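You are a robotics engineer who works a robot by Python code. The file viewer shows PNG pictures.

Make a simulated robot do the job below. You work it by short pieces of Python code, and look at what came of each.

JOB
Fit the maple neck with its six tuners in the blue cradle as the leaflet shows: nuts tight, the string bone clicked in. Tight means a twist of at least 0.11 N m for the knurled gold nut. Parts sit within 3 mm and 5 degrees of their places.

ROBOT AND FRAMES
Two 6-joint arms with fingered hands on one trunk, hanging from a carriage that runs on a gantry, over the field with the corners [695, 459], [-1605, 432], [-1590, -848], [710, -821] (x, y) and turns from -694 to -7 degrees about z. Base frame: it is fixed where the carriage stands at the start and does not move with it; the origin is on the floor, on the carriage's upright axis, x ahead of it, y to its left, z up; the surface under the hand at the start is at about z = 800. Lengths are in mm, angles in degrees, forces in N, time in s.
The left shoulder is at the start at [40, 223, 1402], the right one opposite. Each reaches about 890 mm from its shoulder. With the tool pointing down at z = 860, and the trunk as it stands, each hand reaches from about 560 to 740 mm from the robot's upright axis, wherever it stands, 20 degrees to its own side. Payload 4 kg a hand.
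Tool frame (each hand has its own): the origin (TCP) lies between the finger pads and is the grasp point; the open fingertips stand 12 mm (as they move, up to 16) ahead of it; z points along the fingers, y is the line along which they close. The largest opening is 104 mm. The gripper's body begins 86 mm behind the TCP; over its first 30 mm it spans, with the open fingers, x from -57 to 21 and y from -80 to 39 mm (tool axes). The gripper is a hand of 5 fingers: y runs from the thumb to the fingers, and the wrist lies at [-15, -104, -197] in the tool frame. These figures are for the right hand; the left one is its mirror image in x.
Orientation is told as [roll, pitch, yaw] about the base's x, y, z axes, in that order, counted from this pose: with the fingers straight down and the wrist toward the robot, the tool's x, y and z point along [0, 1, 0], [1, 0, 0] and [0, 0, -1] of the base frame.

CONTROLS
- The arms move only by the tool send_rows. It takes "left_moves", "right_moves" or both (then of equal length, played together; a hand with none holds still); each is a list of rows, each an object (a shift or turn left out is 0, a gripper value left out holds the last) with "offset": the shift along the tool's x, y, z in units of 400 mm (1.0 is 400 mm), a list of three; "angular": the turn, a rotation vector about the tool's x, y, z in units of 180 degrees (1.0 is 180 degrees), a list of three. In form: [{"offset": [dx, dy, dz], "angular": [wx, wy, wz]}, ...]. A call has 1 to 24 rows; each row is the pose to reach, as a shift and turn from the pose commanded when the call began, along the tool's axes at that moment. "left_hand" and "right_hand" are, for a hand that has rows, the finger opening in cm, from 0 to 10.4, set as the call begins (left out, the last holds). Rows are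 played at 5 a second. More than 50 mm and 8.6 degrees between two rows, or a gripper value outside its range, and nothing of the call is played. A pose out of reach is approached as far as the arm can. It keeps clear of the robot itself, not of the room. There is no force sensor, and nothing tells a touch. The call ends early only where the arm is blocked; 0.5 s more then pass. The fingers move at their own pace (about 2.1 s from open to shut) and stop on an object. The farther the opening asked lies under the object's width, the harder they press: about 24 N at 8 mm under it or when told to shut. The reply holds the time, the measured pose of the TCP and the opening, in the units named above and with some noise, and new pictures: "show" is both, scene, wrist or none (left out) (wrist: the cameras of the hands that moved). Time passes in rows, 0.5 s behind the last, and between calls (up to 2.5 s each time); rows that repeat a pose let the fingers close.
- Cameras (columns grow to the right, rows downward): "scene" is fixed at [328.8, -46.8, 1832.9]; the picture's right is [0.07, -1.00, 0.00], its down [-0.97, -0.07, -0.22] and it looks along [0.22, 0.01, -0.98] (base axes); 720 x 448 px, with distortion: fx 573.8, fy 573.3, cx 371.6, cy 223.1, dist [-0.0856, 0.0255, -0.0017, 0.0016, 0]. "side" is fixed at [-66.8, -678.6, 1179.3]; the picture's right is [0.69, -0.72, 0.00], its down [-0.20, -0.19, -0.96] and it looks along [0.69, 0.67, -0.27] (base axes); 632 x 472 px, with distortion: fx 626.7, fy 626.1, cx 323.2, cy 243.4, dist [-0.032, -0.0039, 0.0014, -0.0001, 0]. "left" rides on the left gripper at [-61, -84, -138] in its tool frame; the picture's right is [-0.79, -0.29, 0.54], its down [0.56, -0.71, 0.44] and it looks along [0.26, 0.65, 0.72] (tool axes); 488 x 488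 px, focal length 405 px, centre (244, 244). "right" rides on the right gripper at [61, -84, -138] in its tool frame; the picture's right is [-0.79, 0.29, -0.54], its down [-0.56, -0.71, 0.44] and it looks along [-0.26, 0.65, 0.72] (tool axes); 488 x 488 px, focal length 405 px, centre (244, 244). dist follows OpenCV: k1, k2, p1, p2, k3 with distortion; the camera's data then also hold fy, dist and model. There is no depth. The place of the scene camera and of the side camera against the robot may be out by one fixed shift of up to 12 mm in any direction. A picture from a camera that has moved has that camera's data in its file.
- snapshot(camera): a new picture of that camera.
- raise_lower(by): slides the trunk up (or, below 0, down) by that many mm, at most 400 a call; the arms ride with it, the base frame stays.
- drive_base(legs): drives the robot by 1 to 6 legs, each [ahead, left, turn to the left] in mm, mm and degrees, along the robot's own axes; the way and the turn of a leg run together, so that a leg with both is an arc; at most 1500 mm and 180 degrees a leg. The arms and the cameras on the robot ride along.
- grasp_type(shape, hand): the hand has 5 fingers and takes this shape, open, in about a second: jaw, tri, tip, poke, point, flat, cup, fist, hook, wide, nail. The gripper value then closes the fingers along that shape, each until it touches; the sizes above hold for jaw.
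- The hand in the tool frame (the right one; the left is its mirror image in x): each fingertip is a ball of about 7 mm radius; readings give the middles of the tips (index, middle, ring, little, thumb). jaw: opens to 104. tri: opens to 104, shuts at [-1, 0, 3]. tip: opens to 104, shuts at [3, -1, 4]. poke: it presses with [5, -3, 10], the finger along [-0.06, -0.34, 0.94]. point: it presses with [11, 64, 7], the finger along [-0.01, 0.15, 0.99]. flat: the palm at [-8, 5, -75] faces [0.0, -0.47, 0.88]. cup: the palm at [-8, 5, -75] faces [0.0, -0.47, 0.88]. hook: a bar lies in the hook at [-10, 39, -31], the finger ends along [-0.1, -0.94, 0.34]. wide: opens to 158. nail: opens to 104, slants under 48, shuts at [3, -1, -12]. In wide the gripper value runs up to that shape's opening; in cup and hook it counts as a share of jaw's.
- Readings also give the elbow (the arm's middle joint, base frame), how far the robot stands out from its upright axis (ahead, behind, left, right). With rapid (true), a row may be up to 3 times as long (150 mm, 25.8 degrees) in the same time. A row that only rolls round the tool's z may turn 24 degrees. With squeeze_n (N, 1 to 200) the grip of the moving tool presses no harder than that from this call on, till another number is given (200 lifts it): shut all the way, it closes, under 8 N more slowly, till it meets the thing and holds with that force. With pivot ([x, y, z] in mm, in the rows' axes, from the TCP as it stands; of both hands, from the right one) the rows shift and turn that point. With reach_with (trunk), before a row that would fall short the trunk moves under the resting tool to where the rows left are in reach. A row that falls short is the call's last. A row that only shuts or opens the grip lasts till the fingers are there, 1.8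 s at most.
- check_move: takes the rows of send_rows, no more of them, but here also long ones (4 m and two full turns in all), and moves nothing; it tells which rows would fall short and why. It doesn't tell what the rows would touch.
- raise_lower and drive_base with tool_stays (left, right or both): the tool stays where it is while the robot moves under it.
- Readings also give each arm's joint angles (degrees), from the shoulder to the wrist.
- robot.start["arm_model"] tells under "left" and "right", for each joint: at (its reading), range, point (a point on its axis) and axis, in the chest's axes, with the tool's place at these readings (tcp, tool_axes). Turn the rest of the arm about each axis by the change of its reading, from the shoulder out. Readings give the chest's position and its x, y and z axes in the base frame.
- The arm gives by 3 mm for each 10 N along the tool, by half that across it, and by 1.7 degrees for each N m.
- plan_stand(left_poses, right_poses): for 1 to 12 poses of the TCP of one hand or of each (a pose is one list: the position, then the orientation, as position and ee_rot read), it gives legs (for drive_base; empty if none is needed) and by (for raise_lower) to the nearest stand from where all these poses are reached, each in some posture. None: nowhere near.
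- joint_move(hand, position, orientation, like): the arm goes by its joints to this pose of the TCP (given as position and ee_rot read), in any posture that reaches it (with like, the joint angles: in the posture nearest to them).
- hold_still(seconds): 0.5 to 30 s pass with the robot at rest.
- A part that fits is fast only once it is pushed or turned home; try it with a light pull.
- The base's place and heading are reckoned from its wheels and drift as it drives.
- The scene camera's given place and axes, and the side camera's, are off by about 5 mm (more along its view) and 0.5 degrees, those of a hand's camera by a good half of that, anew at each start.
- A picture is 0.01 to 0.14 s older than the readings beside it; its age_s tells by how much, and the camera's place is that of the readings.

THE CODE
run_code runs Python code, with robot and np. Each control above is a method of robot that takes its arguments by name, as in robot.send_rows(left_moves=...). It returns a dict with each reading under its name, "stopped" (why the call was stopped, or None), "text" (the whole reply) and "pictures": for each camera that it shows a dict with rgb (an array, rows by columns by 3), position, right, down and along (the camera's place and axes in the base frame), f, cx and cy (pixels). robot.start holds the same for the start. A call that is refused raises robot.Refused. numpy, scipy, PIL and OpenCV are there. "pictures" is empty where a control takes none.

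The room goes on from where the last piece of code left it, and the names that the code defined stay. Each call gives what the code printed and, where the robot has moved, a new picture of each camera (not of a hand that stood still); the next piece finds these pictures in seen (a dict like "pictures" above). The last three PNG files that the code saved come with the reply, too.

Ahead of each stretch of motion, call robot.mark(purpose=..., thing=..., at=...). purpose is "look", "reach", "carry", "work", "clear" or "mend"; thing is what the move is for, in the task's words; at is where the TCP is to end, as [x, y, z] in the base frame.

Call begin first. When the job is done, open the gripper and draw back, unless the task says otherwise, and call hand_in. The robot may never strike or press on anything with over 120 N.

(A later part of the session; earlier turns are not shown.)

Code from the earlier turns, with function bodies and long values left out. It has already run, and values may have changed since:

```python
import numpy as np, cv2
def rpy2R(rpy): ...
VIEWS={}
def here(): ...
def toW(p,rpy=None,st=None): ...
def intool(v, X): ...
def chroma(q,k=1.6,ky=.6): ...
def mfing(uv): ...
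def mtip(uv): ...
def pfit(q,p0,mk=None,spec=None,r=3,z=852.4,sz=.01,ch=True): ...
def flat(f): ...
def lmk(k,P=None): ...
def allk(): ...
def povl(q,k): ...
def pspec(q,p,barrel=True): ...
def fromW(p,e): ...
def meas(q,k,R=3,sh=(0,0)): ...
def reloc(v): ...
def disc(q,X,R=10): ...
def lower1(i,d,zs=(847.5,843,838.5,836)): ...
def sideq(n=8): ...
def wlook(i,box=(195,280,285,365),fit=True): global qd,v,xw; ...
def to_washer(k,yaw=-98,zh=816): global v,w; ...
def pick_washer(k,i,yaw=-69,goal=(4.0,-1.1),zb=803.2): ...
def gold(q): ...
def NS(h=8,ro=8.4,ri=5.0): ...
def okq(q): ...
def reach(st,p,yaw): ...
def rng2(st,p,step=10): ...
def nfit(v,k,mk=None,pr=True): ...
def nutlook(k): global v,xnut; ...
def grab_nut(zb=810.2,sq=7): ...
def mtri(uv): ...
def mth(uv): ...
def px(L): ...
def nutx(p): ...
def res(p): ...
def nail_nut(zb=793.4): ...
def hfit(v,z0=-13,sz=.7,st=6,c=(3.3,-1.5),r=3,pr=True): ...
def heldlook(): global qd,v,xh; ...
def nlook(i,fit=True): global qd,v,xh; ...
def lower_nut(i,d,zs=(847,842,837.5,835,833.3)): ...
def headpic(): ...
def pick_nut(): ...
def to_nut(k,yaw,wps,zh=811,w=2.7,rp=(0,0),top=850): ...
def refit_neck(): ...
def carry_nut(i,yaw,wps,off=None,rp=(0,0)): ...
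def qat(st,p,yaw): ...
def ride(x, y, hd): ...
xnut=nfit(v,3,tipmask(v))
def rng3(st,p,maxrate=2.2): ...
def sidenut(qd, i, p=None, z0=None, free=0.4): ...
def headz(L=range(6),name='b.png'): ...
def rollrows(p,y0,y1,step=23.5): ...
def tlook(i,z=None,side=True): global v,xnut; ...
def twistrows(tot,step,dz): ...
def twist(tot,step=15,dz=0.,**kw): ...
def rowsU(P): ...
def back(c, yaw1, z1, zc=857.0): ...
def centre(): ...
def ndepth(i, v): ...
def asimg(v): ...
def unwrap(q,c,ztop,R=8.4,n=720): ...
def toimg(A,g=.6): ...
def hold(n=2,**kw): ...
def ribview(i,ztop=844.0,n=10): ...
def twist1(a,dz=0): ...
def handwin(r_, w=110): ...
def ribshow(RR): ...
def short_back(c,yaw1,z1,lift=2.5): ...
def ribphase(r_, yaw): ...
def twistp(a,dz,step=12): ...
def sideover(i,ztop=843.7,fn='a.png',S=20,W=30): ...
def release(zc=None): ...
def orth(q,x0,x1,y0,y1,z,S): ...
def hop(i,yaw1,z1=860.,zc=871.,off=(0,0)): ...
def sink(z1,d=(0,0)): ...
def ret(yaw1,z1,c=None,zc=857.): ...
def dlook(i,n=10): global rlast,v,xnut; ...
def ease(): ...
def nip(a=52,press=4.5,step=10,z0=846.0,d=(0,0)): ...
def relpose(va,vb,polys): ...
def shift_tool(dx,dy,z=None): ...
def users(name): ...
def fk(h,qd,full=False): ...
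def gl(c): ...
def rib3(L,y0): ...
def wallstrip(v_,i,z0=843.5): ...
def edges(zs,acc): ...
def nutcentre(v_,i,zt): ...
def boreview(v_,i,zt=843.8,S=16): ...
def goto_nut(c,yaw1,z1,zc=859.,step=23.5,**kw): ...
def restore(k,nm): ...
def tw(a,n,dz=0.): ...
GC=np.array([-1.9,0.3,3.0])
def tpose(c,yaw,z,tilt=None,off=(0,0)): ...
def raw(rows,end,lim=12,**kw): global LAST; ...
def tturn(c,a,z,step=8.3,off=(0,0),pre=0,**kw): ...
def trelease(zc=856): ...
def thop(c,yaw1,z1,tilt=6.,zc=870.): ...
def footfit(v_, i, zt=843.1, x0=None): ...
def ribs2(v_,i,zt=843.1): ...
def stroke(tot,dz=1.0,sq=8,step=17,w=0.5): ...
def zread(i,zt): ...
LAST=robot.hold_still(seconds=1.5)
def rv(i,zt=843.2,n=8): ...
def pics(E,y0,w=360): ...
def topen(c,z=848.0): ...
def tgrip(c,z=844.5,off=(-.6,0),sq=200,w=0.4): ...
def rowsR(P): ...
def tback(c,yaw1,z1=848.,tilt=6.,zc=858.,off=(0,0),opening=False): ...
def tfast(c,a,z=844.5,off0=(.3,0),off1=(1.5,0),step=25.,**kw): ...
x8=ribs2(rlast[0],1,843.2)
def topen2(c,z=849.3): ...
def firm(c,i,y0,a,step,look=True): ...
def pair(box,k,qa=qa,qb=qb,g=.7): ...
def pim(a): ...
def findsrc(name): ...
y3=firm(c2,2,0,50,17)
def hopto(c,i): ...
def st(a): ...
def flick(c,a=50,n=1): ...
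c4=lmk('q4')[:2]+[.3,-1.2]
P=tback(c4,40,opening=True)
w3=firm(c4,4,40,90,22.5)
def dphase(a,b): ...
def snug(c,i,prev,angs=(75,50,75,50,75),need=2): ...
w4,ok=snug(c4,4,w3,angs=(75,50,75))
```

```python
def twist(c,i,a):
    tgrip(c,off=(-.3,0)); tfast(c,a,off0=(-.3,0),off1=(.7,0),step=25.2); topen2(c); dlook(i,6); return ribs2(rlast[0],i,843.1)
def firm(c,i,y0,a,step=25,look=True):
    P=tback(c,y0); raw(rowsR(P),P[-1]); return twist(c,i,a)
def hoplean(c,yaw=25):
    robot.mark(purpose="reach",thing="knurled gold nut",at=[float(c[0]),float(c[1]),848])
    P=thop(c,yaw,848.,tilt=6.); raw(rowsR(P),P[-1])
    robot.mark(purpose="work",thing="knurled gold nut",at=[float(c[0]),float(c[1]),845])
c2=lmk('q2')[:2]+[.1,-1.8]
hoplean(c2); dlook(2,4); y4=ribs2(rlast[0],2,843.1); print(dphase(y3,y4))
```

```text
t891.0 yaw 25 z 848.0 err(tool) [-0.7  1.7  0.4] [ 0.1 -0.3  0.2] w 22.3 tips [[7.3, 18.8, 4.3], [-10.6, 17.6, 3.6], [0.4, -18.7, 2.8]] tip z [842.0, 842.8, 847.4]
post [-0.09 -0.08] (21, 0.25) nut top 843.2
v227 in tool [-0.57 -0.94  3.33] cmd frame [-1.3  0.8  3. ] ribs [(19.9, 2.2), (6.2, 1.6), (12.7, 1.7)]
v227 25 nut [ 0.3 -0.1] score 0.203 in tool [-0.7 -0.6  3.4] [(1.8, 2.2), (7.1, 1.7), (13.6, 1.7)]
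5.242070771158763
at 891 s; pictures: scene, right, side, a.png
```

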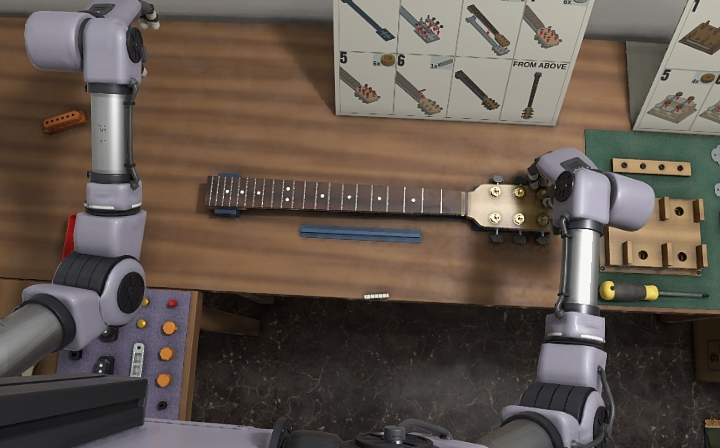

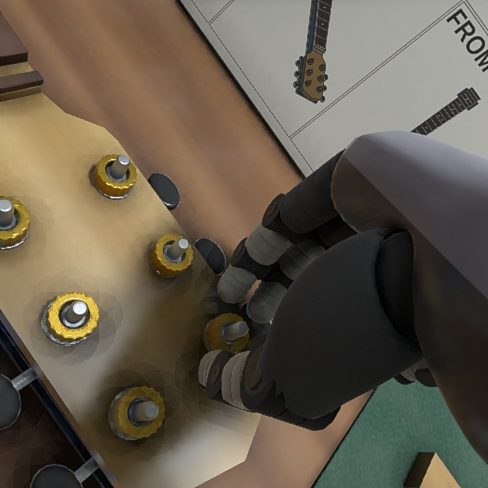

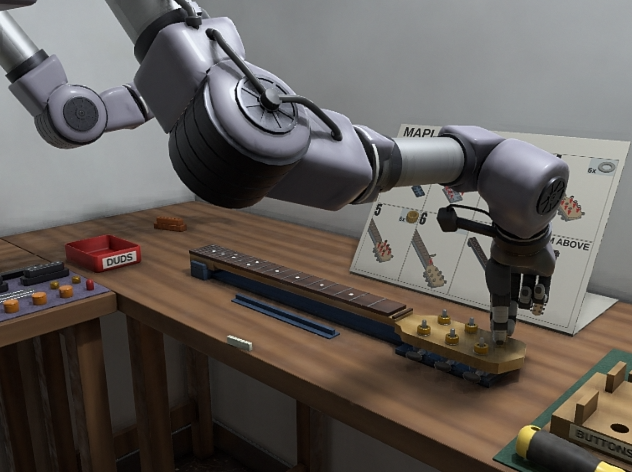

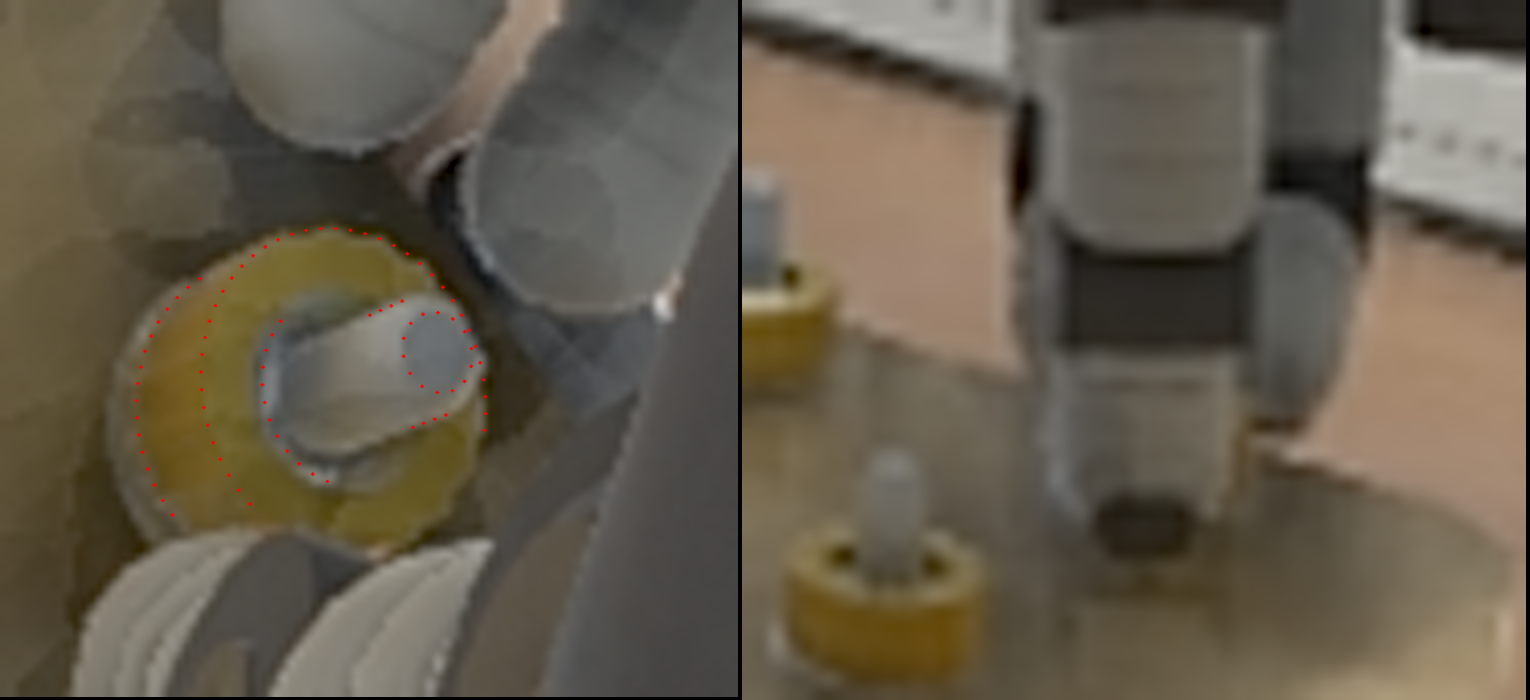

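```python
c2=c2+[-.3,.4]
y5=twist(c2,2,75); print('  >>> change',dphase(y3,y5),dphase(y4,y5))
y6=firm(c2,2,0,50); print('  >>> change',dphase(y5,y6))
```

```text
t892.4 yaw 25 z 844.5 err(tool) [ 0.8 -1.1  3.6] [0.1 0.2 0.3] w 4.4 tips [[6.3, 8.2, 2.9], [-9.8, -3.8, -1.9], [4.1, 1.7, -1.8]] tip z [844.5, 850.5, 849.8]
t893.5 yaw -50 z 844.5 err(tool) [3.3 2.6 7.3] [0.  0.  0.9] w 5.0 tips [[6.3, 8.2, 2.9], [-10.4, 2.8, -0.4], [1.0, -7.0, 2.4]] tip z [847.8, 851.6, 849.8]
t894.8 yaw -50 z 849.3 err(tool) [1.4 7.8 4.2] [ 0.  -0.1  0.7] w 21.5 tips [[6.4, 16.8, 4.2], [-10.2, 18.7, 3.5], [1.1, -11.5, 1.2]] tip z [846.8, 847.3, 852.7]
post [ 0.49 -1.81] (8, 0.35) nut top 843.2
v228 in tool [-7.06 -6.9  10.05] cmd frame [-5.6  0.9  5.8] ribs [(8.8, 0.1), (10.0, 0.8), (9.2, 0.9)]
v228 -50 nut [2.3 4.1] score 0.065 in tool [ -1.8 -10.2  10.5] [(8.3, 0.8), (9.6, 0.3), (18.6, 0.2)]
  >>> change -3.5967675959877914 6.095992005449018
t896.7 yaw 0 z 848.0 err(tool) [-1.3  1.1 -1.7] [-0.2 -0.1 -0.1] w 22.6 tips [[6.4, 16.8, 4.2], [-10.2, 18.7, 3.5], [-0.2, -19.1, 2.6]] tip z [840.3, 840.8, 845.6]
t898.8 yaw 0 z 844.5 err(tool) [ 1.1 -0.1  3.2] [-0.2 -0.1 -0.2] w 7.3 tips [[6.0, 8.0, 2.5], [-9.7, 10.0, 2.2], [-0.2, -6.6, 1.2]] tip z [844.4, 844.5, 847.2]
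t899.7 yaw -50 z 844.5 err(tool) [3.9 0.6 4.1] [0.4 0.2 0.2] w 7.2 tips [[6.2, 4.5, 2.5], [-10.3, 11.8, 3.1], [-3.2, -7.9, 1.2]] tip z [845.5, 844.2, 848.1]
t901.0 yaw -50 z 849.3 err(tool) [-1.3  0.1 -1.8] [0.  0.2 0. ] w 23.1 tips [[7.2, 19.9, 4.4], [-9.7, 18.2, 3.6], [0.9, -21.0, 3.5]] tip z [841.0, 842.0, 846.2]
post [ 0.46 -0.84] (20, 0.07) nut top 843.0
v229 in tool [-2.05  0.59  5.26] cmd frame [-3.3  0.7  7.1] ribs [(3.2, 1.4), (4.6, 0.4), (17.9, 2.9)]
v229 -50 nut [ 0.7 -1. ] score 0.183 in tool [-2.   0.9  5.1] [(4.6, 1.5), (6.5, 0.4), (19.9, 2.9)]
  >>> change -2.5579974878009204
at 901 s; pictures: scene, right, side, a.png
```

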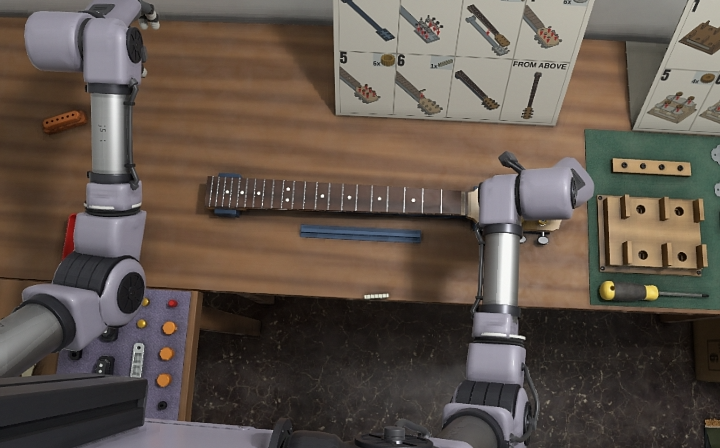

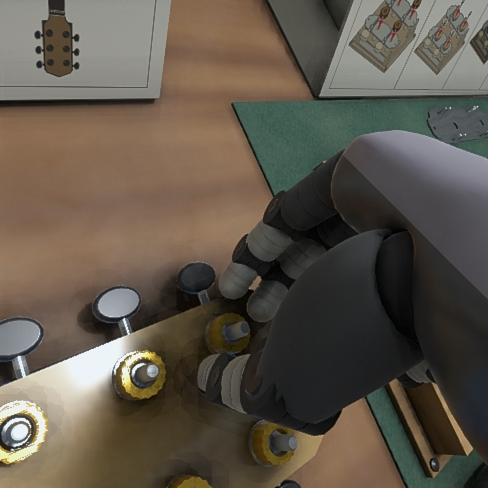

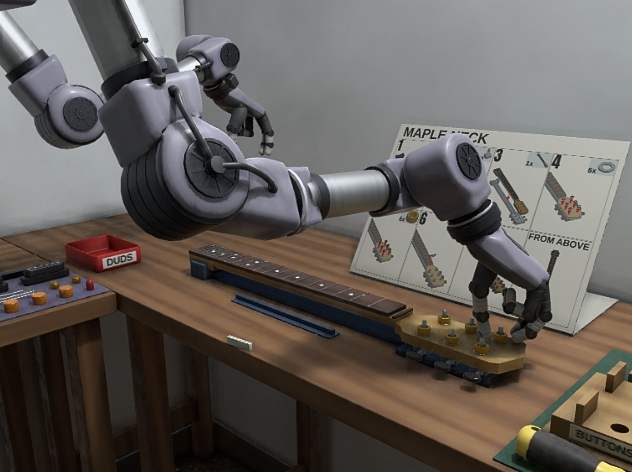

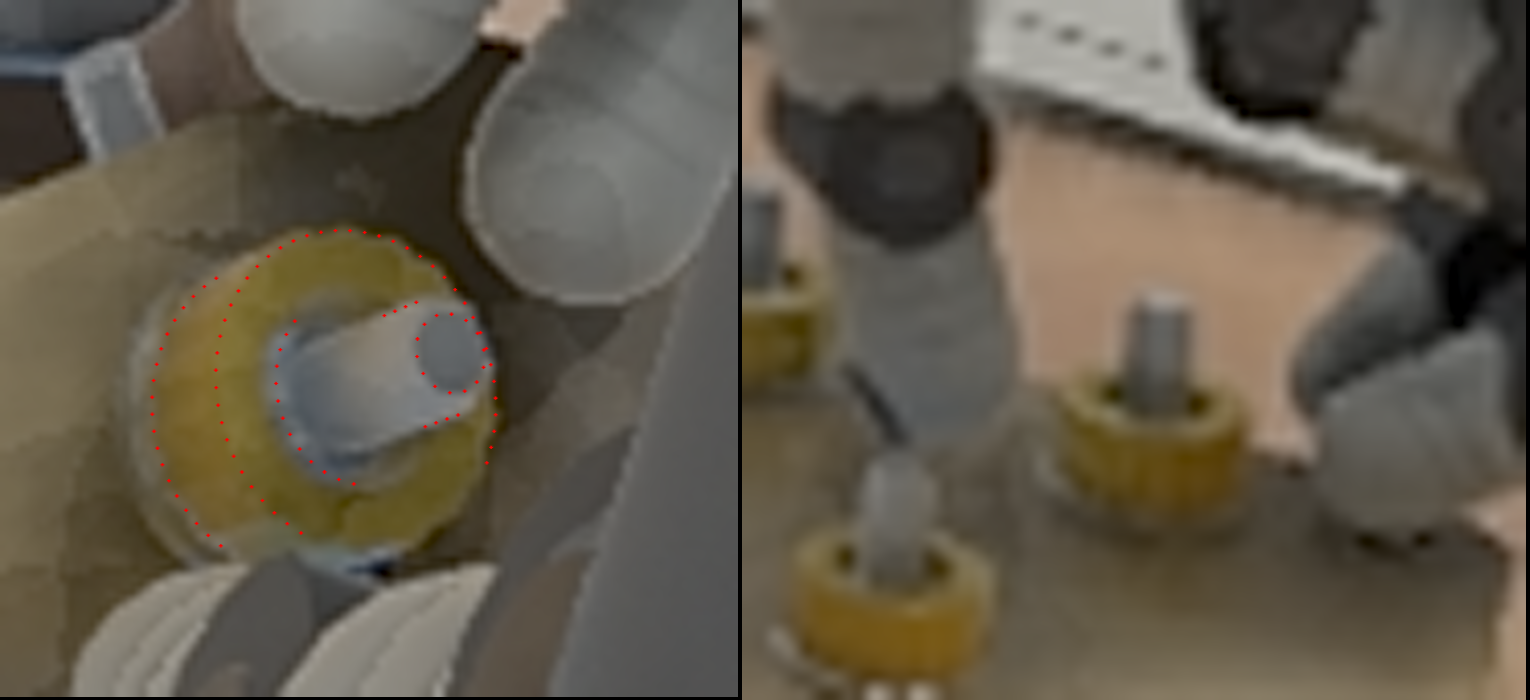

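```python
def gripok():
    T=LAST['right_fingertips']; return T[0][1]>3.5 and T[1][1]>3.5 and T[4][1]<-3.5
def twist(c,i,a):
    tgrip(c,off=(.1,0))
    if not gripok():
        print('grip collapsed'); topen2(c,849.8); raise RuntimeError('grip')
    tfast(c,a,off0=(.1,0),off1=(1.2,0),step=25.2); topen2(c); dlook(i,6); return ribs2(rlast[0],i,843.1)
refit_neck()
c2=lmk('q2')[:2]+[.1,-1.8]
y7=firm(c2,2,0,50); print('  >>> change',dphase(y6,y7))
```

```text
e0 [-2.  -1.7] e1 [-2.  -1.7] e2 [-2.  -1.3] e3 [-1.7 -1.6] e4 [-1.7 -1.7] e5 [-1.3 -1.4] e6 [-1.3 -1.8] e7 [-0.9 -1.6] e8 [-0.9 -1.5] 
t902.8 yaw 0 z 848.0 err(tool) [-0.5  0.4  0.6] [-0.1  0.3 -0.1] w 22.2 tips [[7.4, 18.3, 4.1], [-9.7, 18.2, 3.6], [-0.6, -19.1, 2.5]] tip z [842.6, 843.1, 848.1]
t904.9 yaw 0 z 844.5 err(tool) [-5.5  0.5  3.7] [-0.3  0.2 -0.1] w 6.5 tips [[6.6, 9.8, 3.5], [-9.9, 2.8, 0.8], [-1.0, -4.3, 1.6]] tip z [843.6, 847.0, 847.0]
grip collapsed
t906.3 yaw 0 z 849.8 err(tool) [-0.6 -1.6 -1.6] [-0.1  0.4 -0.1] w 22.2 tips [[6.3, 18.6, 4.7], [-10.2, 18.2, 4.1], [1.0, -22.3, 3.8]] tip z [841.8, 842.4, 847.0]
Traceback (most recent call last):
  File "code296", line 10, in <module>
    y7=firm(c2,2,0,50); print('  >>> change',dphase(y6,y7))
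  File "code294", line 4, in firm
    P=tback(c,y0); raw(rowsR(P),P[-1]); return twist(c,i,a)
                                               ~~~~~^^^^^^^
  File "code296", line 6, in twist
    print('grip collapsed'); topen2(c,849.8); raise RuntimeError('grip')
                                              ^^^^^^^^^^^^^^^^^^^^^^^^^^
RuntimeError: grip
at 906 s; pictures: scene, right, side
```

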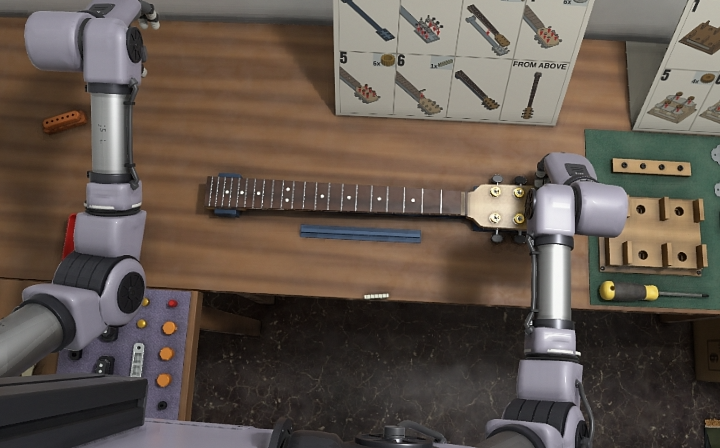

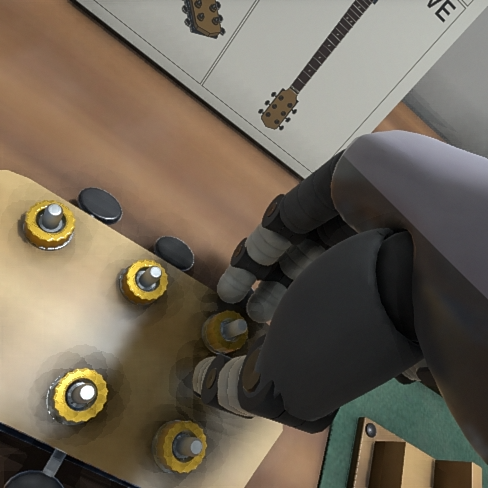

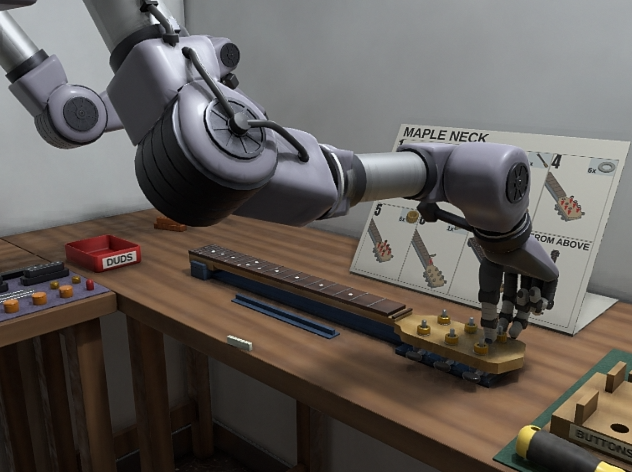

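```python
def twist(c,i,a,o=-.8):
    tgrip(c,off=(o,0))
    if not gripok():
        print('grip collapsed'); topen2(c,849.8); raise RuntimeError('grip')
    tfast(c,a,off0=(o,0),off1=(o+1.6,0),step=25.2); topen2(c); dlook(i,6); return ribs2(rlast[0],i,843.1)
robot.mark(purpose="mend",thing="knurled gold nut",at=[float(c2[0]),float(c2[1]),845])
c2=lmk('q2')[:2]+[-.2,-1.4]
y7=twist(c2,2,50,-.5); print('  >>> change',dphase(y6,y7))
```

```text
t907.9 yaw 0 z 844.5 err(tool) [-8.9  1.7  1.7] [-0.5  0.2  0. ] w 1.9 tips [[5.5, 9.0, 4.2], [-10.3, 3.0, 1.8], [-0.4, -1.5, 0.1]] tip z [840.9, 843.9, 846.1]
grip collapsed
t909.3 yaw 0 z 849.8 err(tool) [-0.4  1.4 -1.3] [0.  0.3 0. ] w 21.2 tips [[6.9, 19.4, 3.4], [-10.1, 17.3, 3.4], [0.2, -21.1, 3.4]] tip z [843.0, 843.2, 847.2]
Traceback (most recent call last):
  File "code297", line 8, in <module>
    y7=twist(c2,2,50,-.5); print('  >>> change',dphase(y6,y7))
  File "code297", line 4, in twist
    print('grip collapsed'); topen2(c,849.8); raise RuntimeError('grip')
                                              ^^^^^^^^^^^^^^^^^^^^^^^^^^
RuntimeError: grip
at 909 s; pictures: scene, side
```

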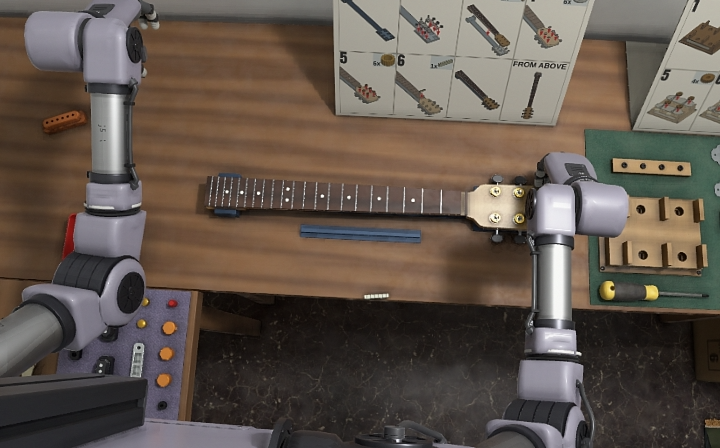

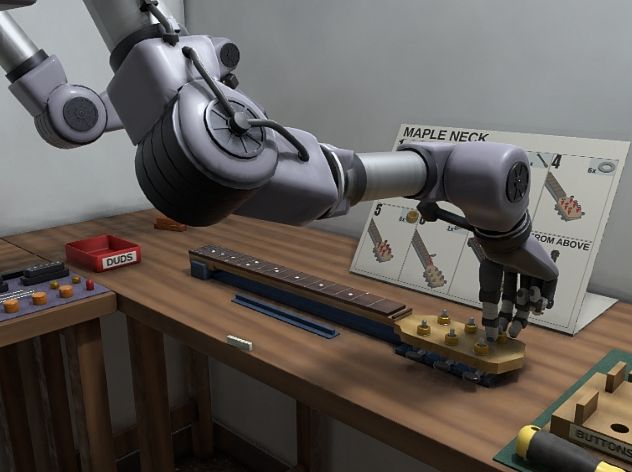

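```python
refit_neck(); dlook(2,8); y7=ribs2(rlast[0],2,843.1); print(dphase(y6,y7)); print(here(), toW(LAST['right_position']))
```

```text
e0 [-1.9 -1. ] e1 [-1.9 -0.9] e2 [-2. -1.] e3 [-1.6 -1. ] e4 [-1.7 -1.3] e5 [-1.5 -1.3] e6 [-1.3 -0.8] e7 [-0.8 -1. ] e8 [-1. -1.] 
post [-0.3   0.71] (19, 0.16) nut top 843.1
v230 in tool [-0.32 -0.37  4.98] cmd frame [-0.7  1.   6.2] ribs [(16.8, 2.2), (2.2, 1.0), (11.1, 2.2)]
v230 0 nut [0.  0.3] score 0.165 in tool [-0.7 -0.1  4.9] [(19.4, 1.8), (2.1, 1.2), (11.4, 2.0)]
-7.448064141756967
[ 619.72 -332.9   849.8     0.      6.      0.  ] [ 620.98 -333.27  848.4 ]
at 909 s; pictures: a.png
```

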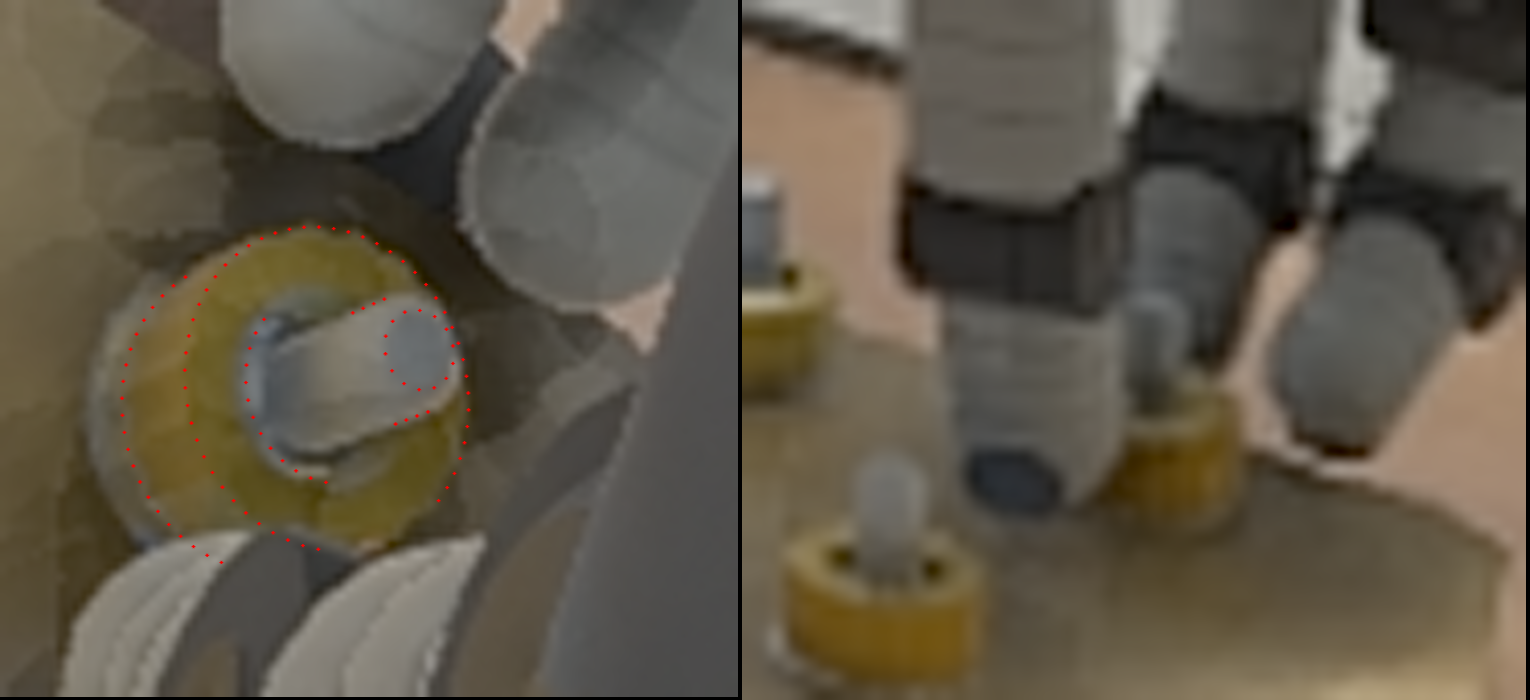

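```python
print(here(), LAST['clock'])
c2=lmk('q2')[:2]+[.1,-.1]
robot.mark(purpose="mend",thing="knurled gold nut",at=[float(c2[0]),float(c2[1]),845])
P=[tpose(c2,0,848.0,off=(-.3,0))]; raw(rowsR(P),P[-1])
y8=twist(c2,2,50,-.3); print('  >>> change',dphase(y6,y8),dphase(y7,y8))
```

```text
[ 619.72 -332.9   849.8     0.      6.      0.  ] 909.3
t909.9 yaw 0 z 848.0 err(tool) [ 0.6  0.7 -1.4] [0.  0.3 0. ] w 21.2 tips [[6.9, 19.4, 3.4], [-10.1, 17.3, 3.4], [0.2, -21.1, 3.4]] tip z [841.1, 841.3, 845.3]
t911.8 yaw 0 z 844.5 err(tool) [-1.7  1.1  2.4] [0.  0.1 0.1] w 6.8 tips [[6.0, 7.7, 3.5], [-9.3, 8.5, 3.4], [0.0, -7.9, 1.3]] tip z [842.5, 842.5, 846.3]
t912.7 yaw -50 z 844.5 err(tool) [1.6 1.7 3.3] [ 0.3 -0.1  0.3] w 5.7 tips [[5.6, 5.7, 2.4], [-9.3, 8.5, 3.4], [0.3, -6.3, 1.2]] tip z [844.6, 843.3, 847.1]
t913.8 yaw -50 z 849.3 err(tool) [ 0.6  0.2 -2.7] [-0.2  0.   0.2] w 22.7 tips [[6.8, 17.5, 3.5], [-9.5, 19.3, 4.0], [-0.5, -19.9, 2.5]] tip z [841.3, 840.6, 846.2]
post [ 0.04 -0.79] (25, 0.13) nut top 843.0
v231 in tool [-3.52  1.52  4.63] cmd frame [-2.9  1.7  7.3] ribs [(15.9, 1.6), (5.4, 0.6), (13.6, 1.5)]
v231 -50 nut [ 0.1 -1.1] score 0.173 in tool [-3.7  1.8  4.5] [(18.1, 1.9), (5.4, 0.6), (14.8, 1.6)]
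  >>> change -5.635951499050351 1.4614638109380615
at 914 s; pictures: scene, right, side, a.png
```

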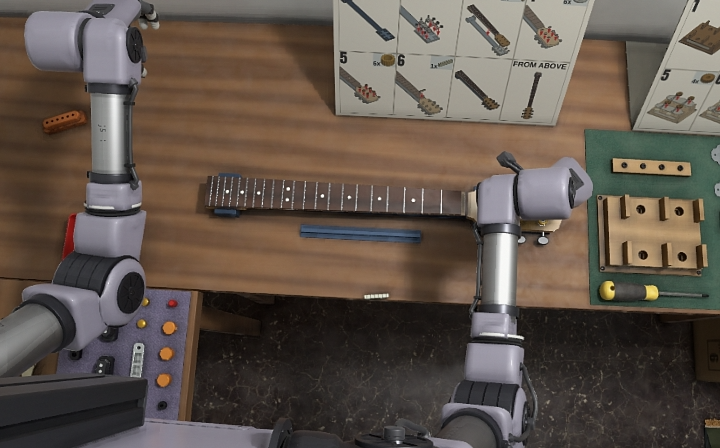

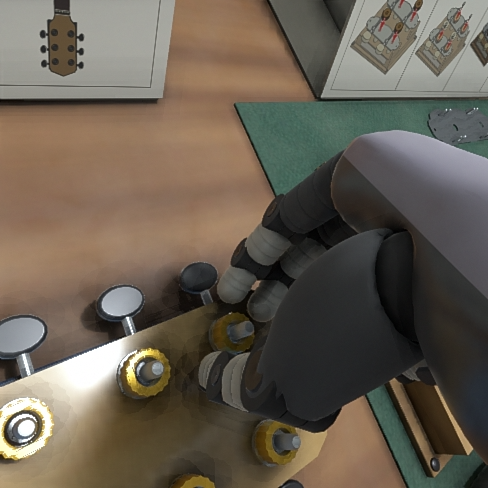

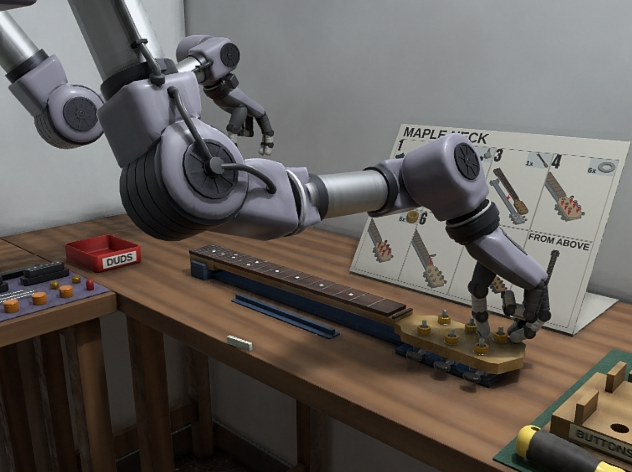

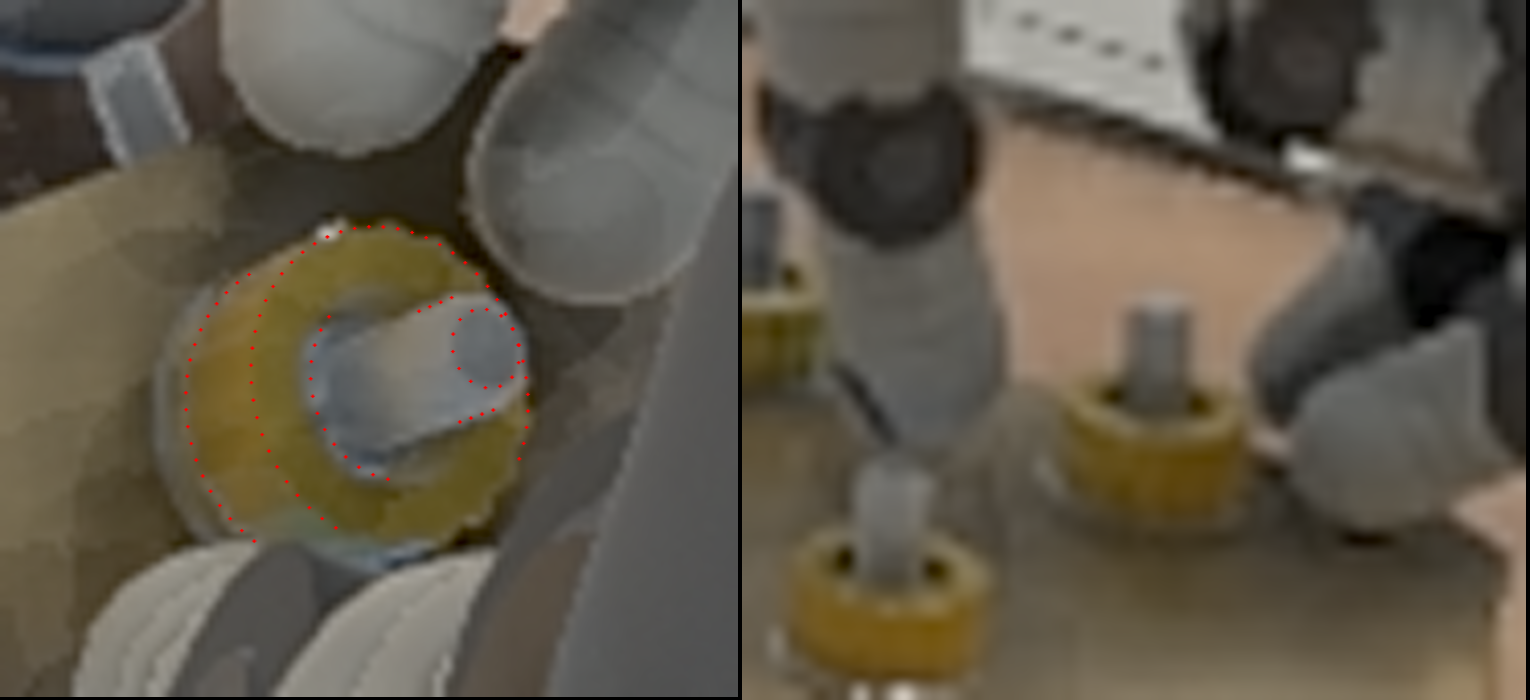

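```python
def recentre(i,n=5):
    dlook(i,n); r_=ribs2(rlast[0],i,843.1); g=here(); R=rpy2R(g[3:]); e=R.T@(toW(LAST['right_position'])-g[:3])
    it=(intool(r_[0],xnut[:3])+intool(r_[0],np.r_[r_[1],843.1]))/2; it=it+e*.5; it[2]=GC[2]
    c=(g[:3]+R@it)[:2]; print('centre - post',np.round(c-lmk('q%d'%i)[:2],1)); return c,r_
c1=lmk('q1')[:2]+[.1,-.3]
hoplean(c1,0); c1,x9=recentre(1); print(dphase(x8,x9))
```

```text
t915.9 yaw 0 z 848.0 err(tool) [-1.4 -0.  -1.4] [0.1 0.  0.1] w 22.1 tips [[6.8, 17.5, 3.5], [-9.5, 19.3, 4.0], [0.1, -19.5, 3.3]] tip z [841.3, 840.6, 845.4]
post [-0.08  0.35] (27, 0.19) nut top 843.1
v232 in tool [-0.91 -0.58  1.31] cmd frame [-2.3 -0.6  2.7] ribs [(1.0, 2.6), (6.4, 1.5), (16.5, 2.8)]
v232 0 nut [-0.2  0.1] score 0.18 in tool [-1.2 -0.7  1.3] [(1.2, 2.2), (5.1, 1.5), (14.7, 2.8)]
centre - post [-0.8 -0.1]
2.061245377120345
at 916 s; pictures: scene, right, side, a.png
```

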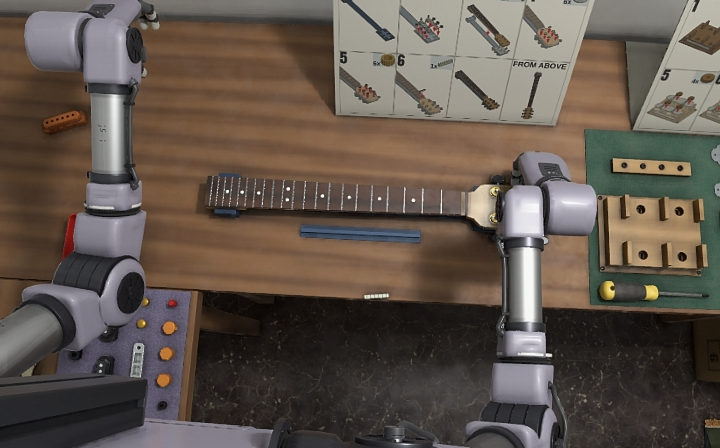

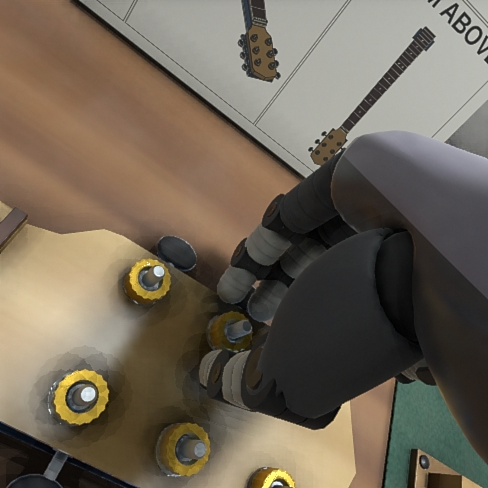

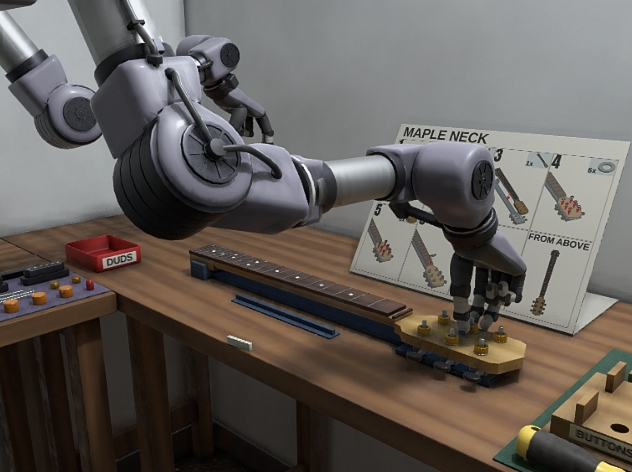

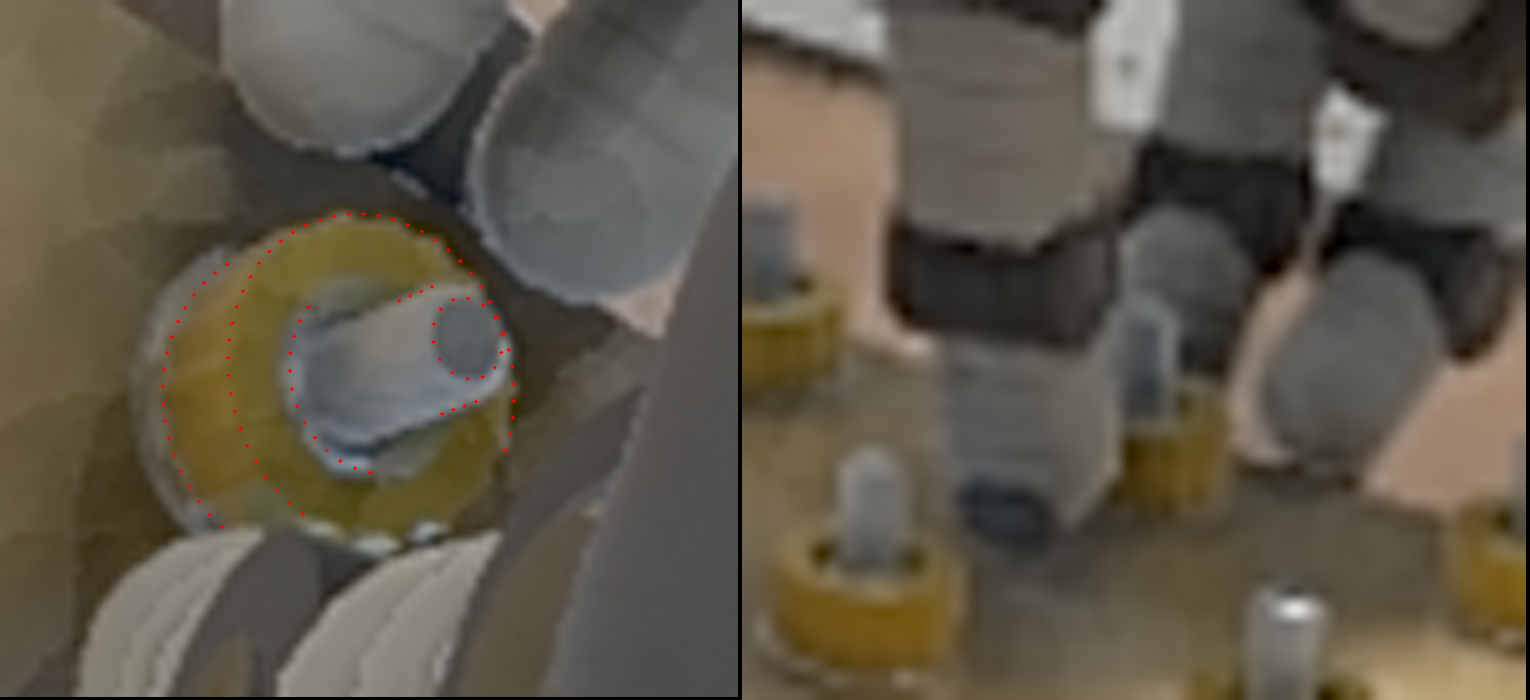

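```python
c1=c1+[.4,0]
x10=twist(c1,1,50,-.5); print('  >>> change',dphase(x8,x10),dphase(x9,x10))
```

```text
t917.4 yaw 0 z 844.5 err(tool) [-1.2  0.3  1.5] [0.2 0.  0. ] w 7.5 tips [[5.8, 7.0, 2.8], [-10.3, 9.1, 2.2], [2.2, -5.5, 1.5]] tip z [842.5, 842.9, 845.1]
t918.3 yaw -50 z 844.5 err(tool) [4.2 0.8 3.1] [0.3 0.1 0.3] w 7.9 tips [[6.2, 5.8, 2.0], [-9.6, 12.6, 2.2], [-1.5, -5.0, 0.2]] tip z [844.9, 844.0, 847.8]
t919.6 yaw -50 z 849.3 err(tool) [ 0.7 -1.  -0.3] [0.  0.1 0.2] w 23.3 tips [[7.0, 17.6, 3.2], [-10.0, 17.7, 4.0], [-0.4, -19.5, 2.6]] tip z [844.1, 843.3, 848.6]
post [0.01 0.01] (23, 0.13) nut top 842.9
v233 in tool [-2.72  0.93  4.25] cmd frame [-2.  -0.1  4.6] ribs [(5.1, 1.1), (13.7, 1.2), (1.4, 1.4)]
v233 -50 nut [ 0.2 -0.6] score 0.162 in tool [-3.   1.5  4. ] [(9.0, 1.3), (15.4, 1.1), (4.3, 1.4)]
  >>> change -8.92921368715117 8.91725629262448
at 920 s; pictures: scene, right, side, a.png
```

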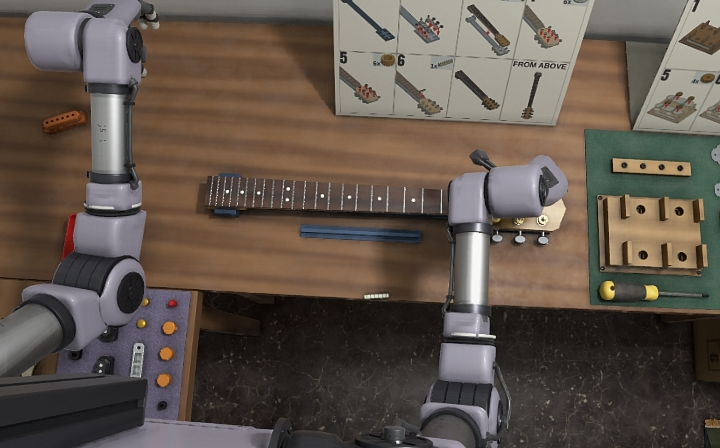

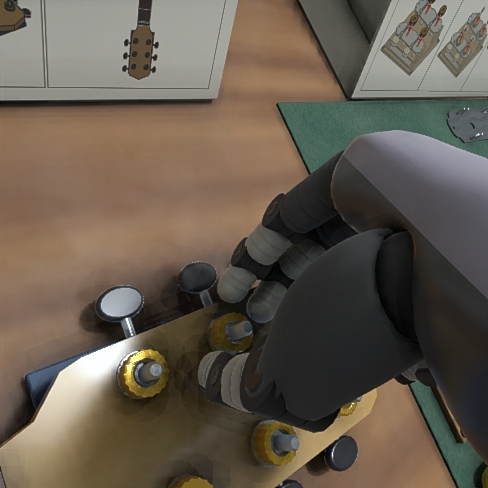

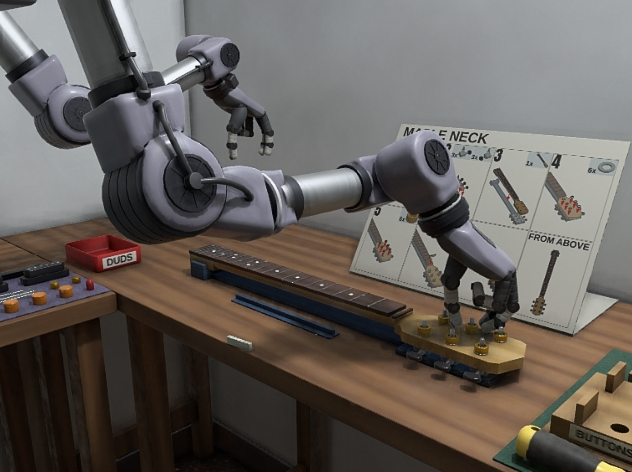

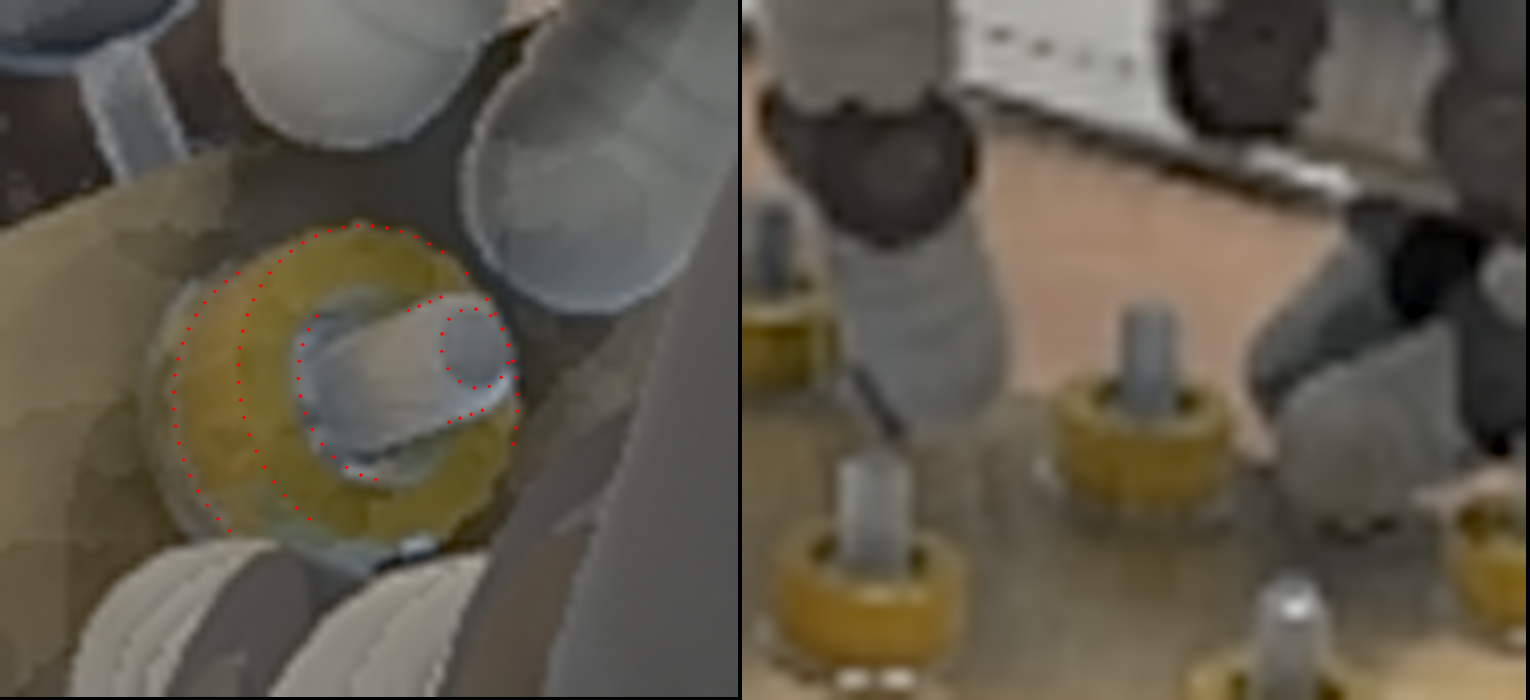

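```python
def twist(c,i,a,o=-.6,sh=1.6):
    tgrip(c,off=(o,0))
    if not gripok():
        print('grip collapsed'); topen2(c,849.8); raise RuntimeError('grip')
    tfast(c,a,off0=(o,0),off1=(o+sh,0),step=25.2); topen2(c); dlook(i,6); return ribs2(rlast[0],i,843.1)
def again(c,i,a=50,o=-.6,sh=1.6):
    P=tback(c,a-50,off=(o,0)); raw(rowsR(P),P[-1]); return twist(c,i,a,o,sh)
x11=again(c1,1,50,-.6,4.5); print('  >>> change',dphase(x10,x11))
```

```text
t921.5 yaw 0 z 848.0 err(tool) [-0.6  1.  -1.3] [-0.2 -0.1 -0.1] w 22.7 tips [[7.0, 17.6, 3.2], [-10.1, 18.9, 4.6], [-0.5, -18.6, 3.2]] tip z [841.6, 840.0, 845.4]
t923.3 yaw 0 z 844.5 err(tool) [-0.4 -0.8  1.6] [-0.3 -0.1 -0.1] w 10.4 tips [[7.2, 9.4, 3.4], [-9.9, 10.9, 3.3], [0.6, -9.1, 1.7]] tip z [841.8, 841.8, 845.5]
t924.3 yaw -50 z 844.5 err(tool) [1.2 1.9 4. ] [ 0.  -0.1  0. ] w 9.8 tips [[7.2, 9.4, 3.4], [-10.0, 7.5, 1.9], [-1.6, -7.1, 1.3]] tip z [843.9, 845.6, 847.7]
t925.6 yaw -50 z 849.3 err(tool) [-0.8  1.4 -1.1] [-0.2  0.  -0.1] w 24.5 tips [[7.3, 17.0, 3.6], [-9.7, 18.0, 3.0], [-0.2, -20.6, 3.6]] tip z [842.7, 843.2, 846.7]
post [ 0.05 -0.18] (22, 0.13) nut top 843.1
v234 in tool [-2.78  1.06  4.52] cmd frame [-3.5  2.5  5.6] ribs [(5.8, 1.3), (11.5, 0.3), (1.3, 2.0)]
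v234 -50 nut [ 0.3 -0.5] score 0.164 in tool [-2.8  1.5  4.5] [(7.8, 1.3), (12.9, 0.5), (3.8, 2.0)]
  >>> change -0.7673321473625014
at 926 s; pictures: scene, side, a.png
```

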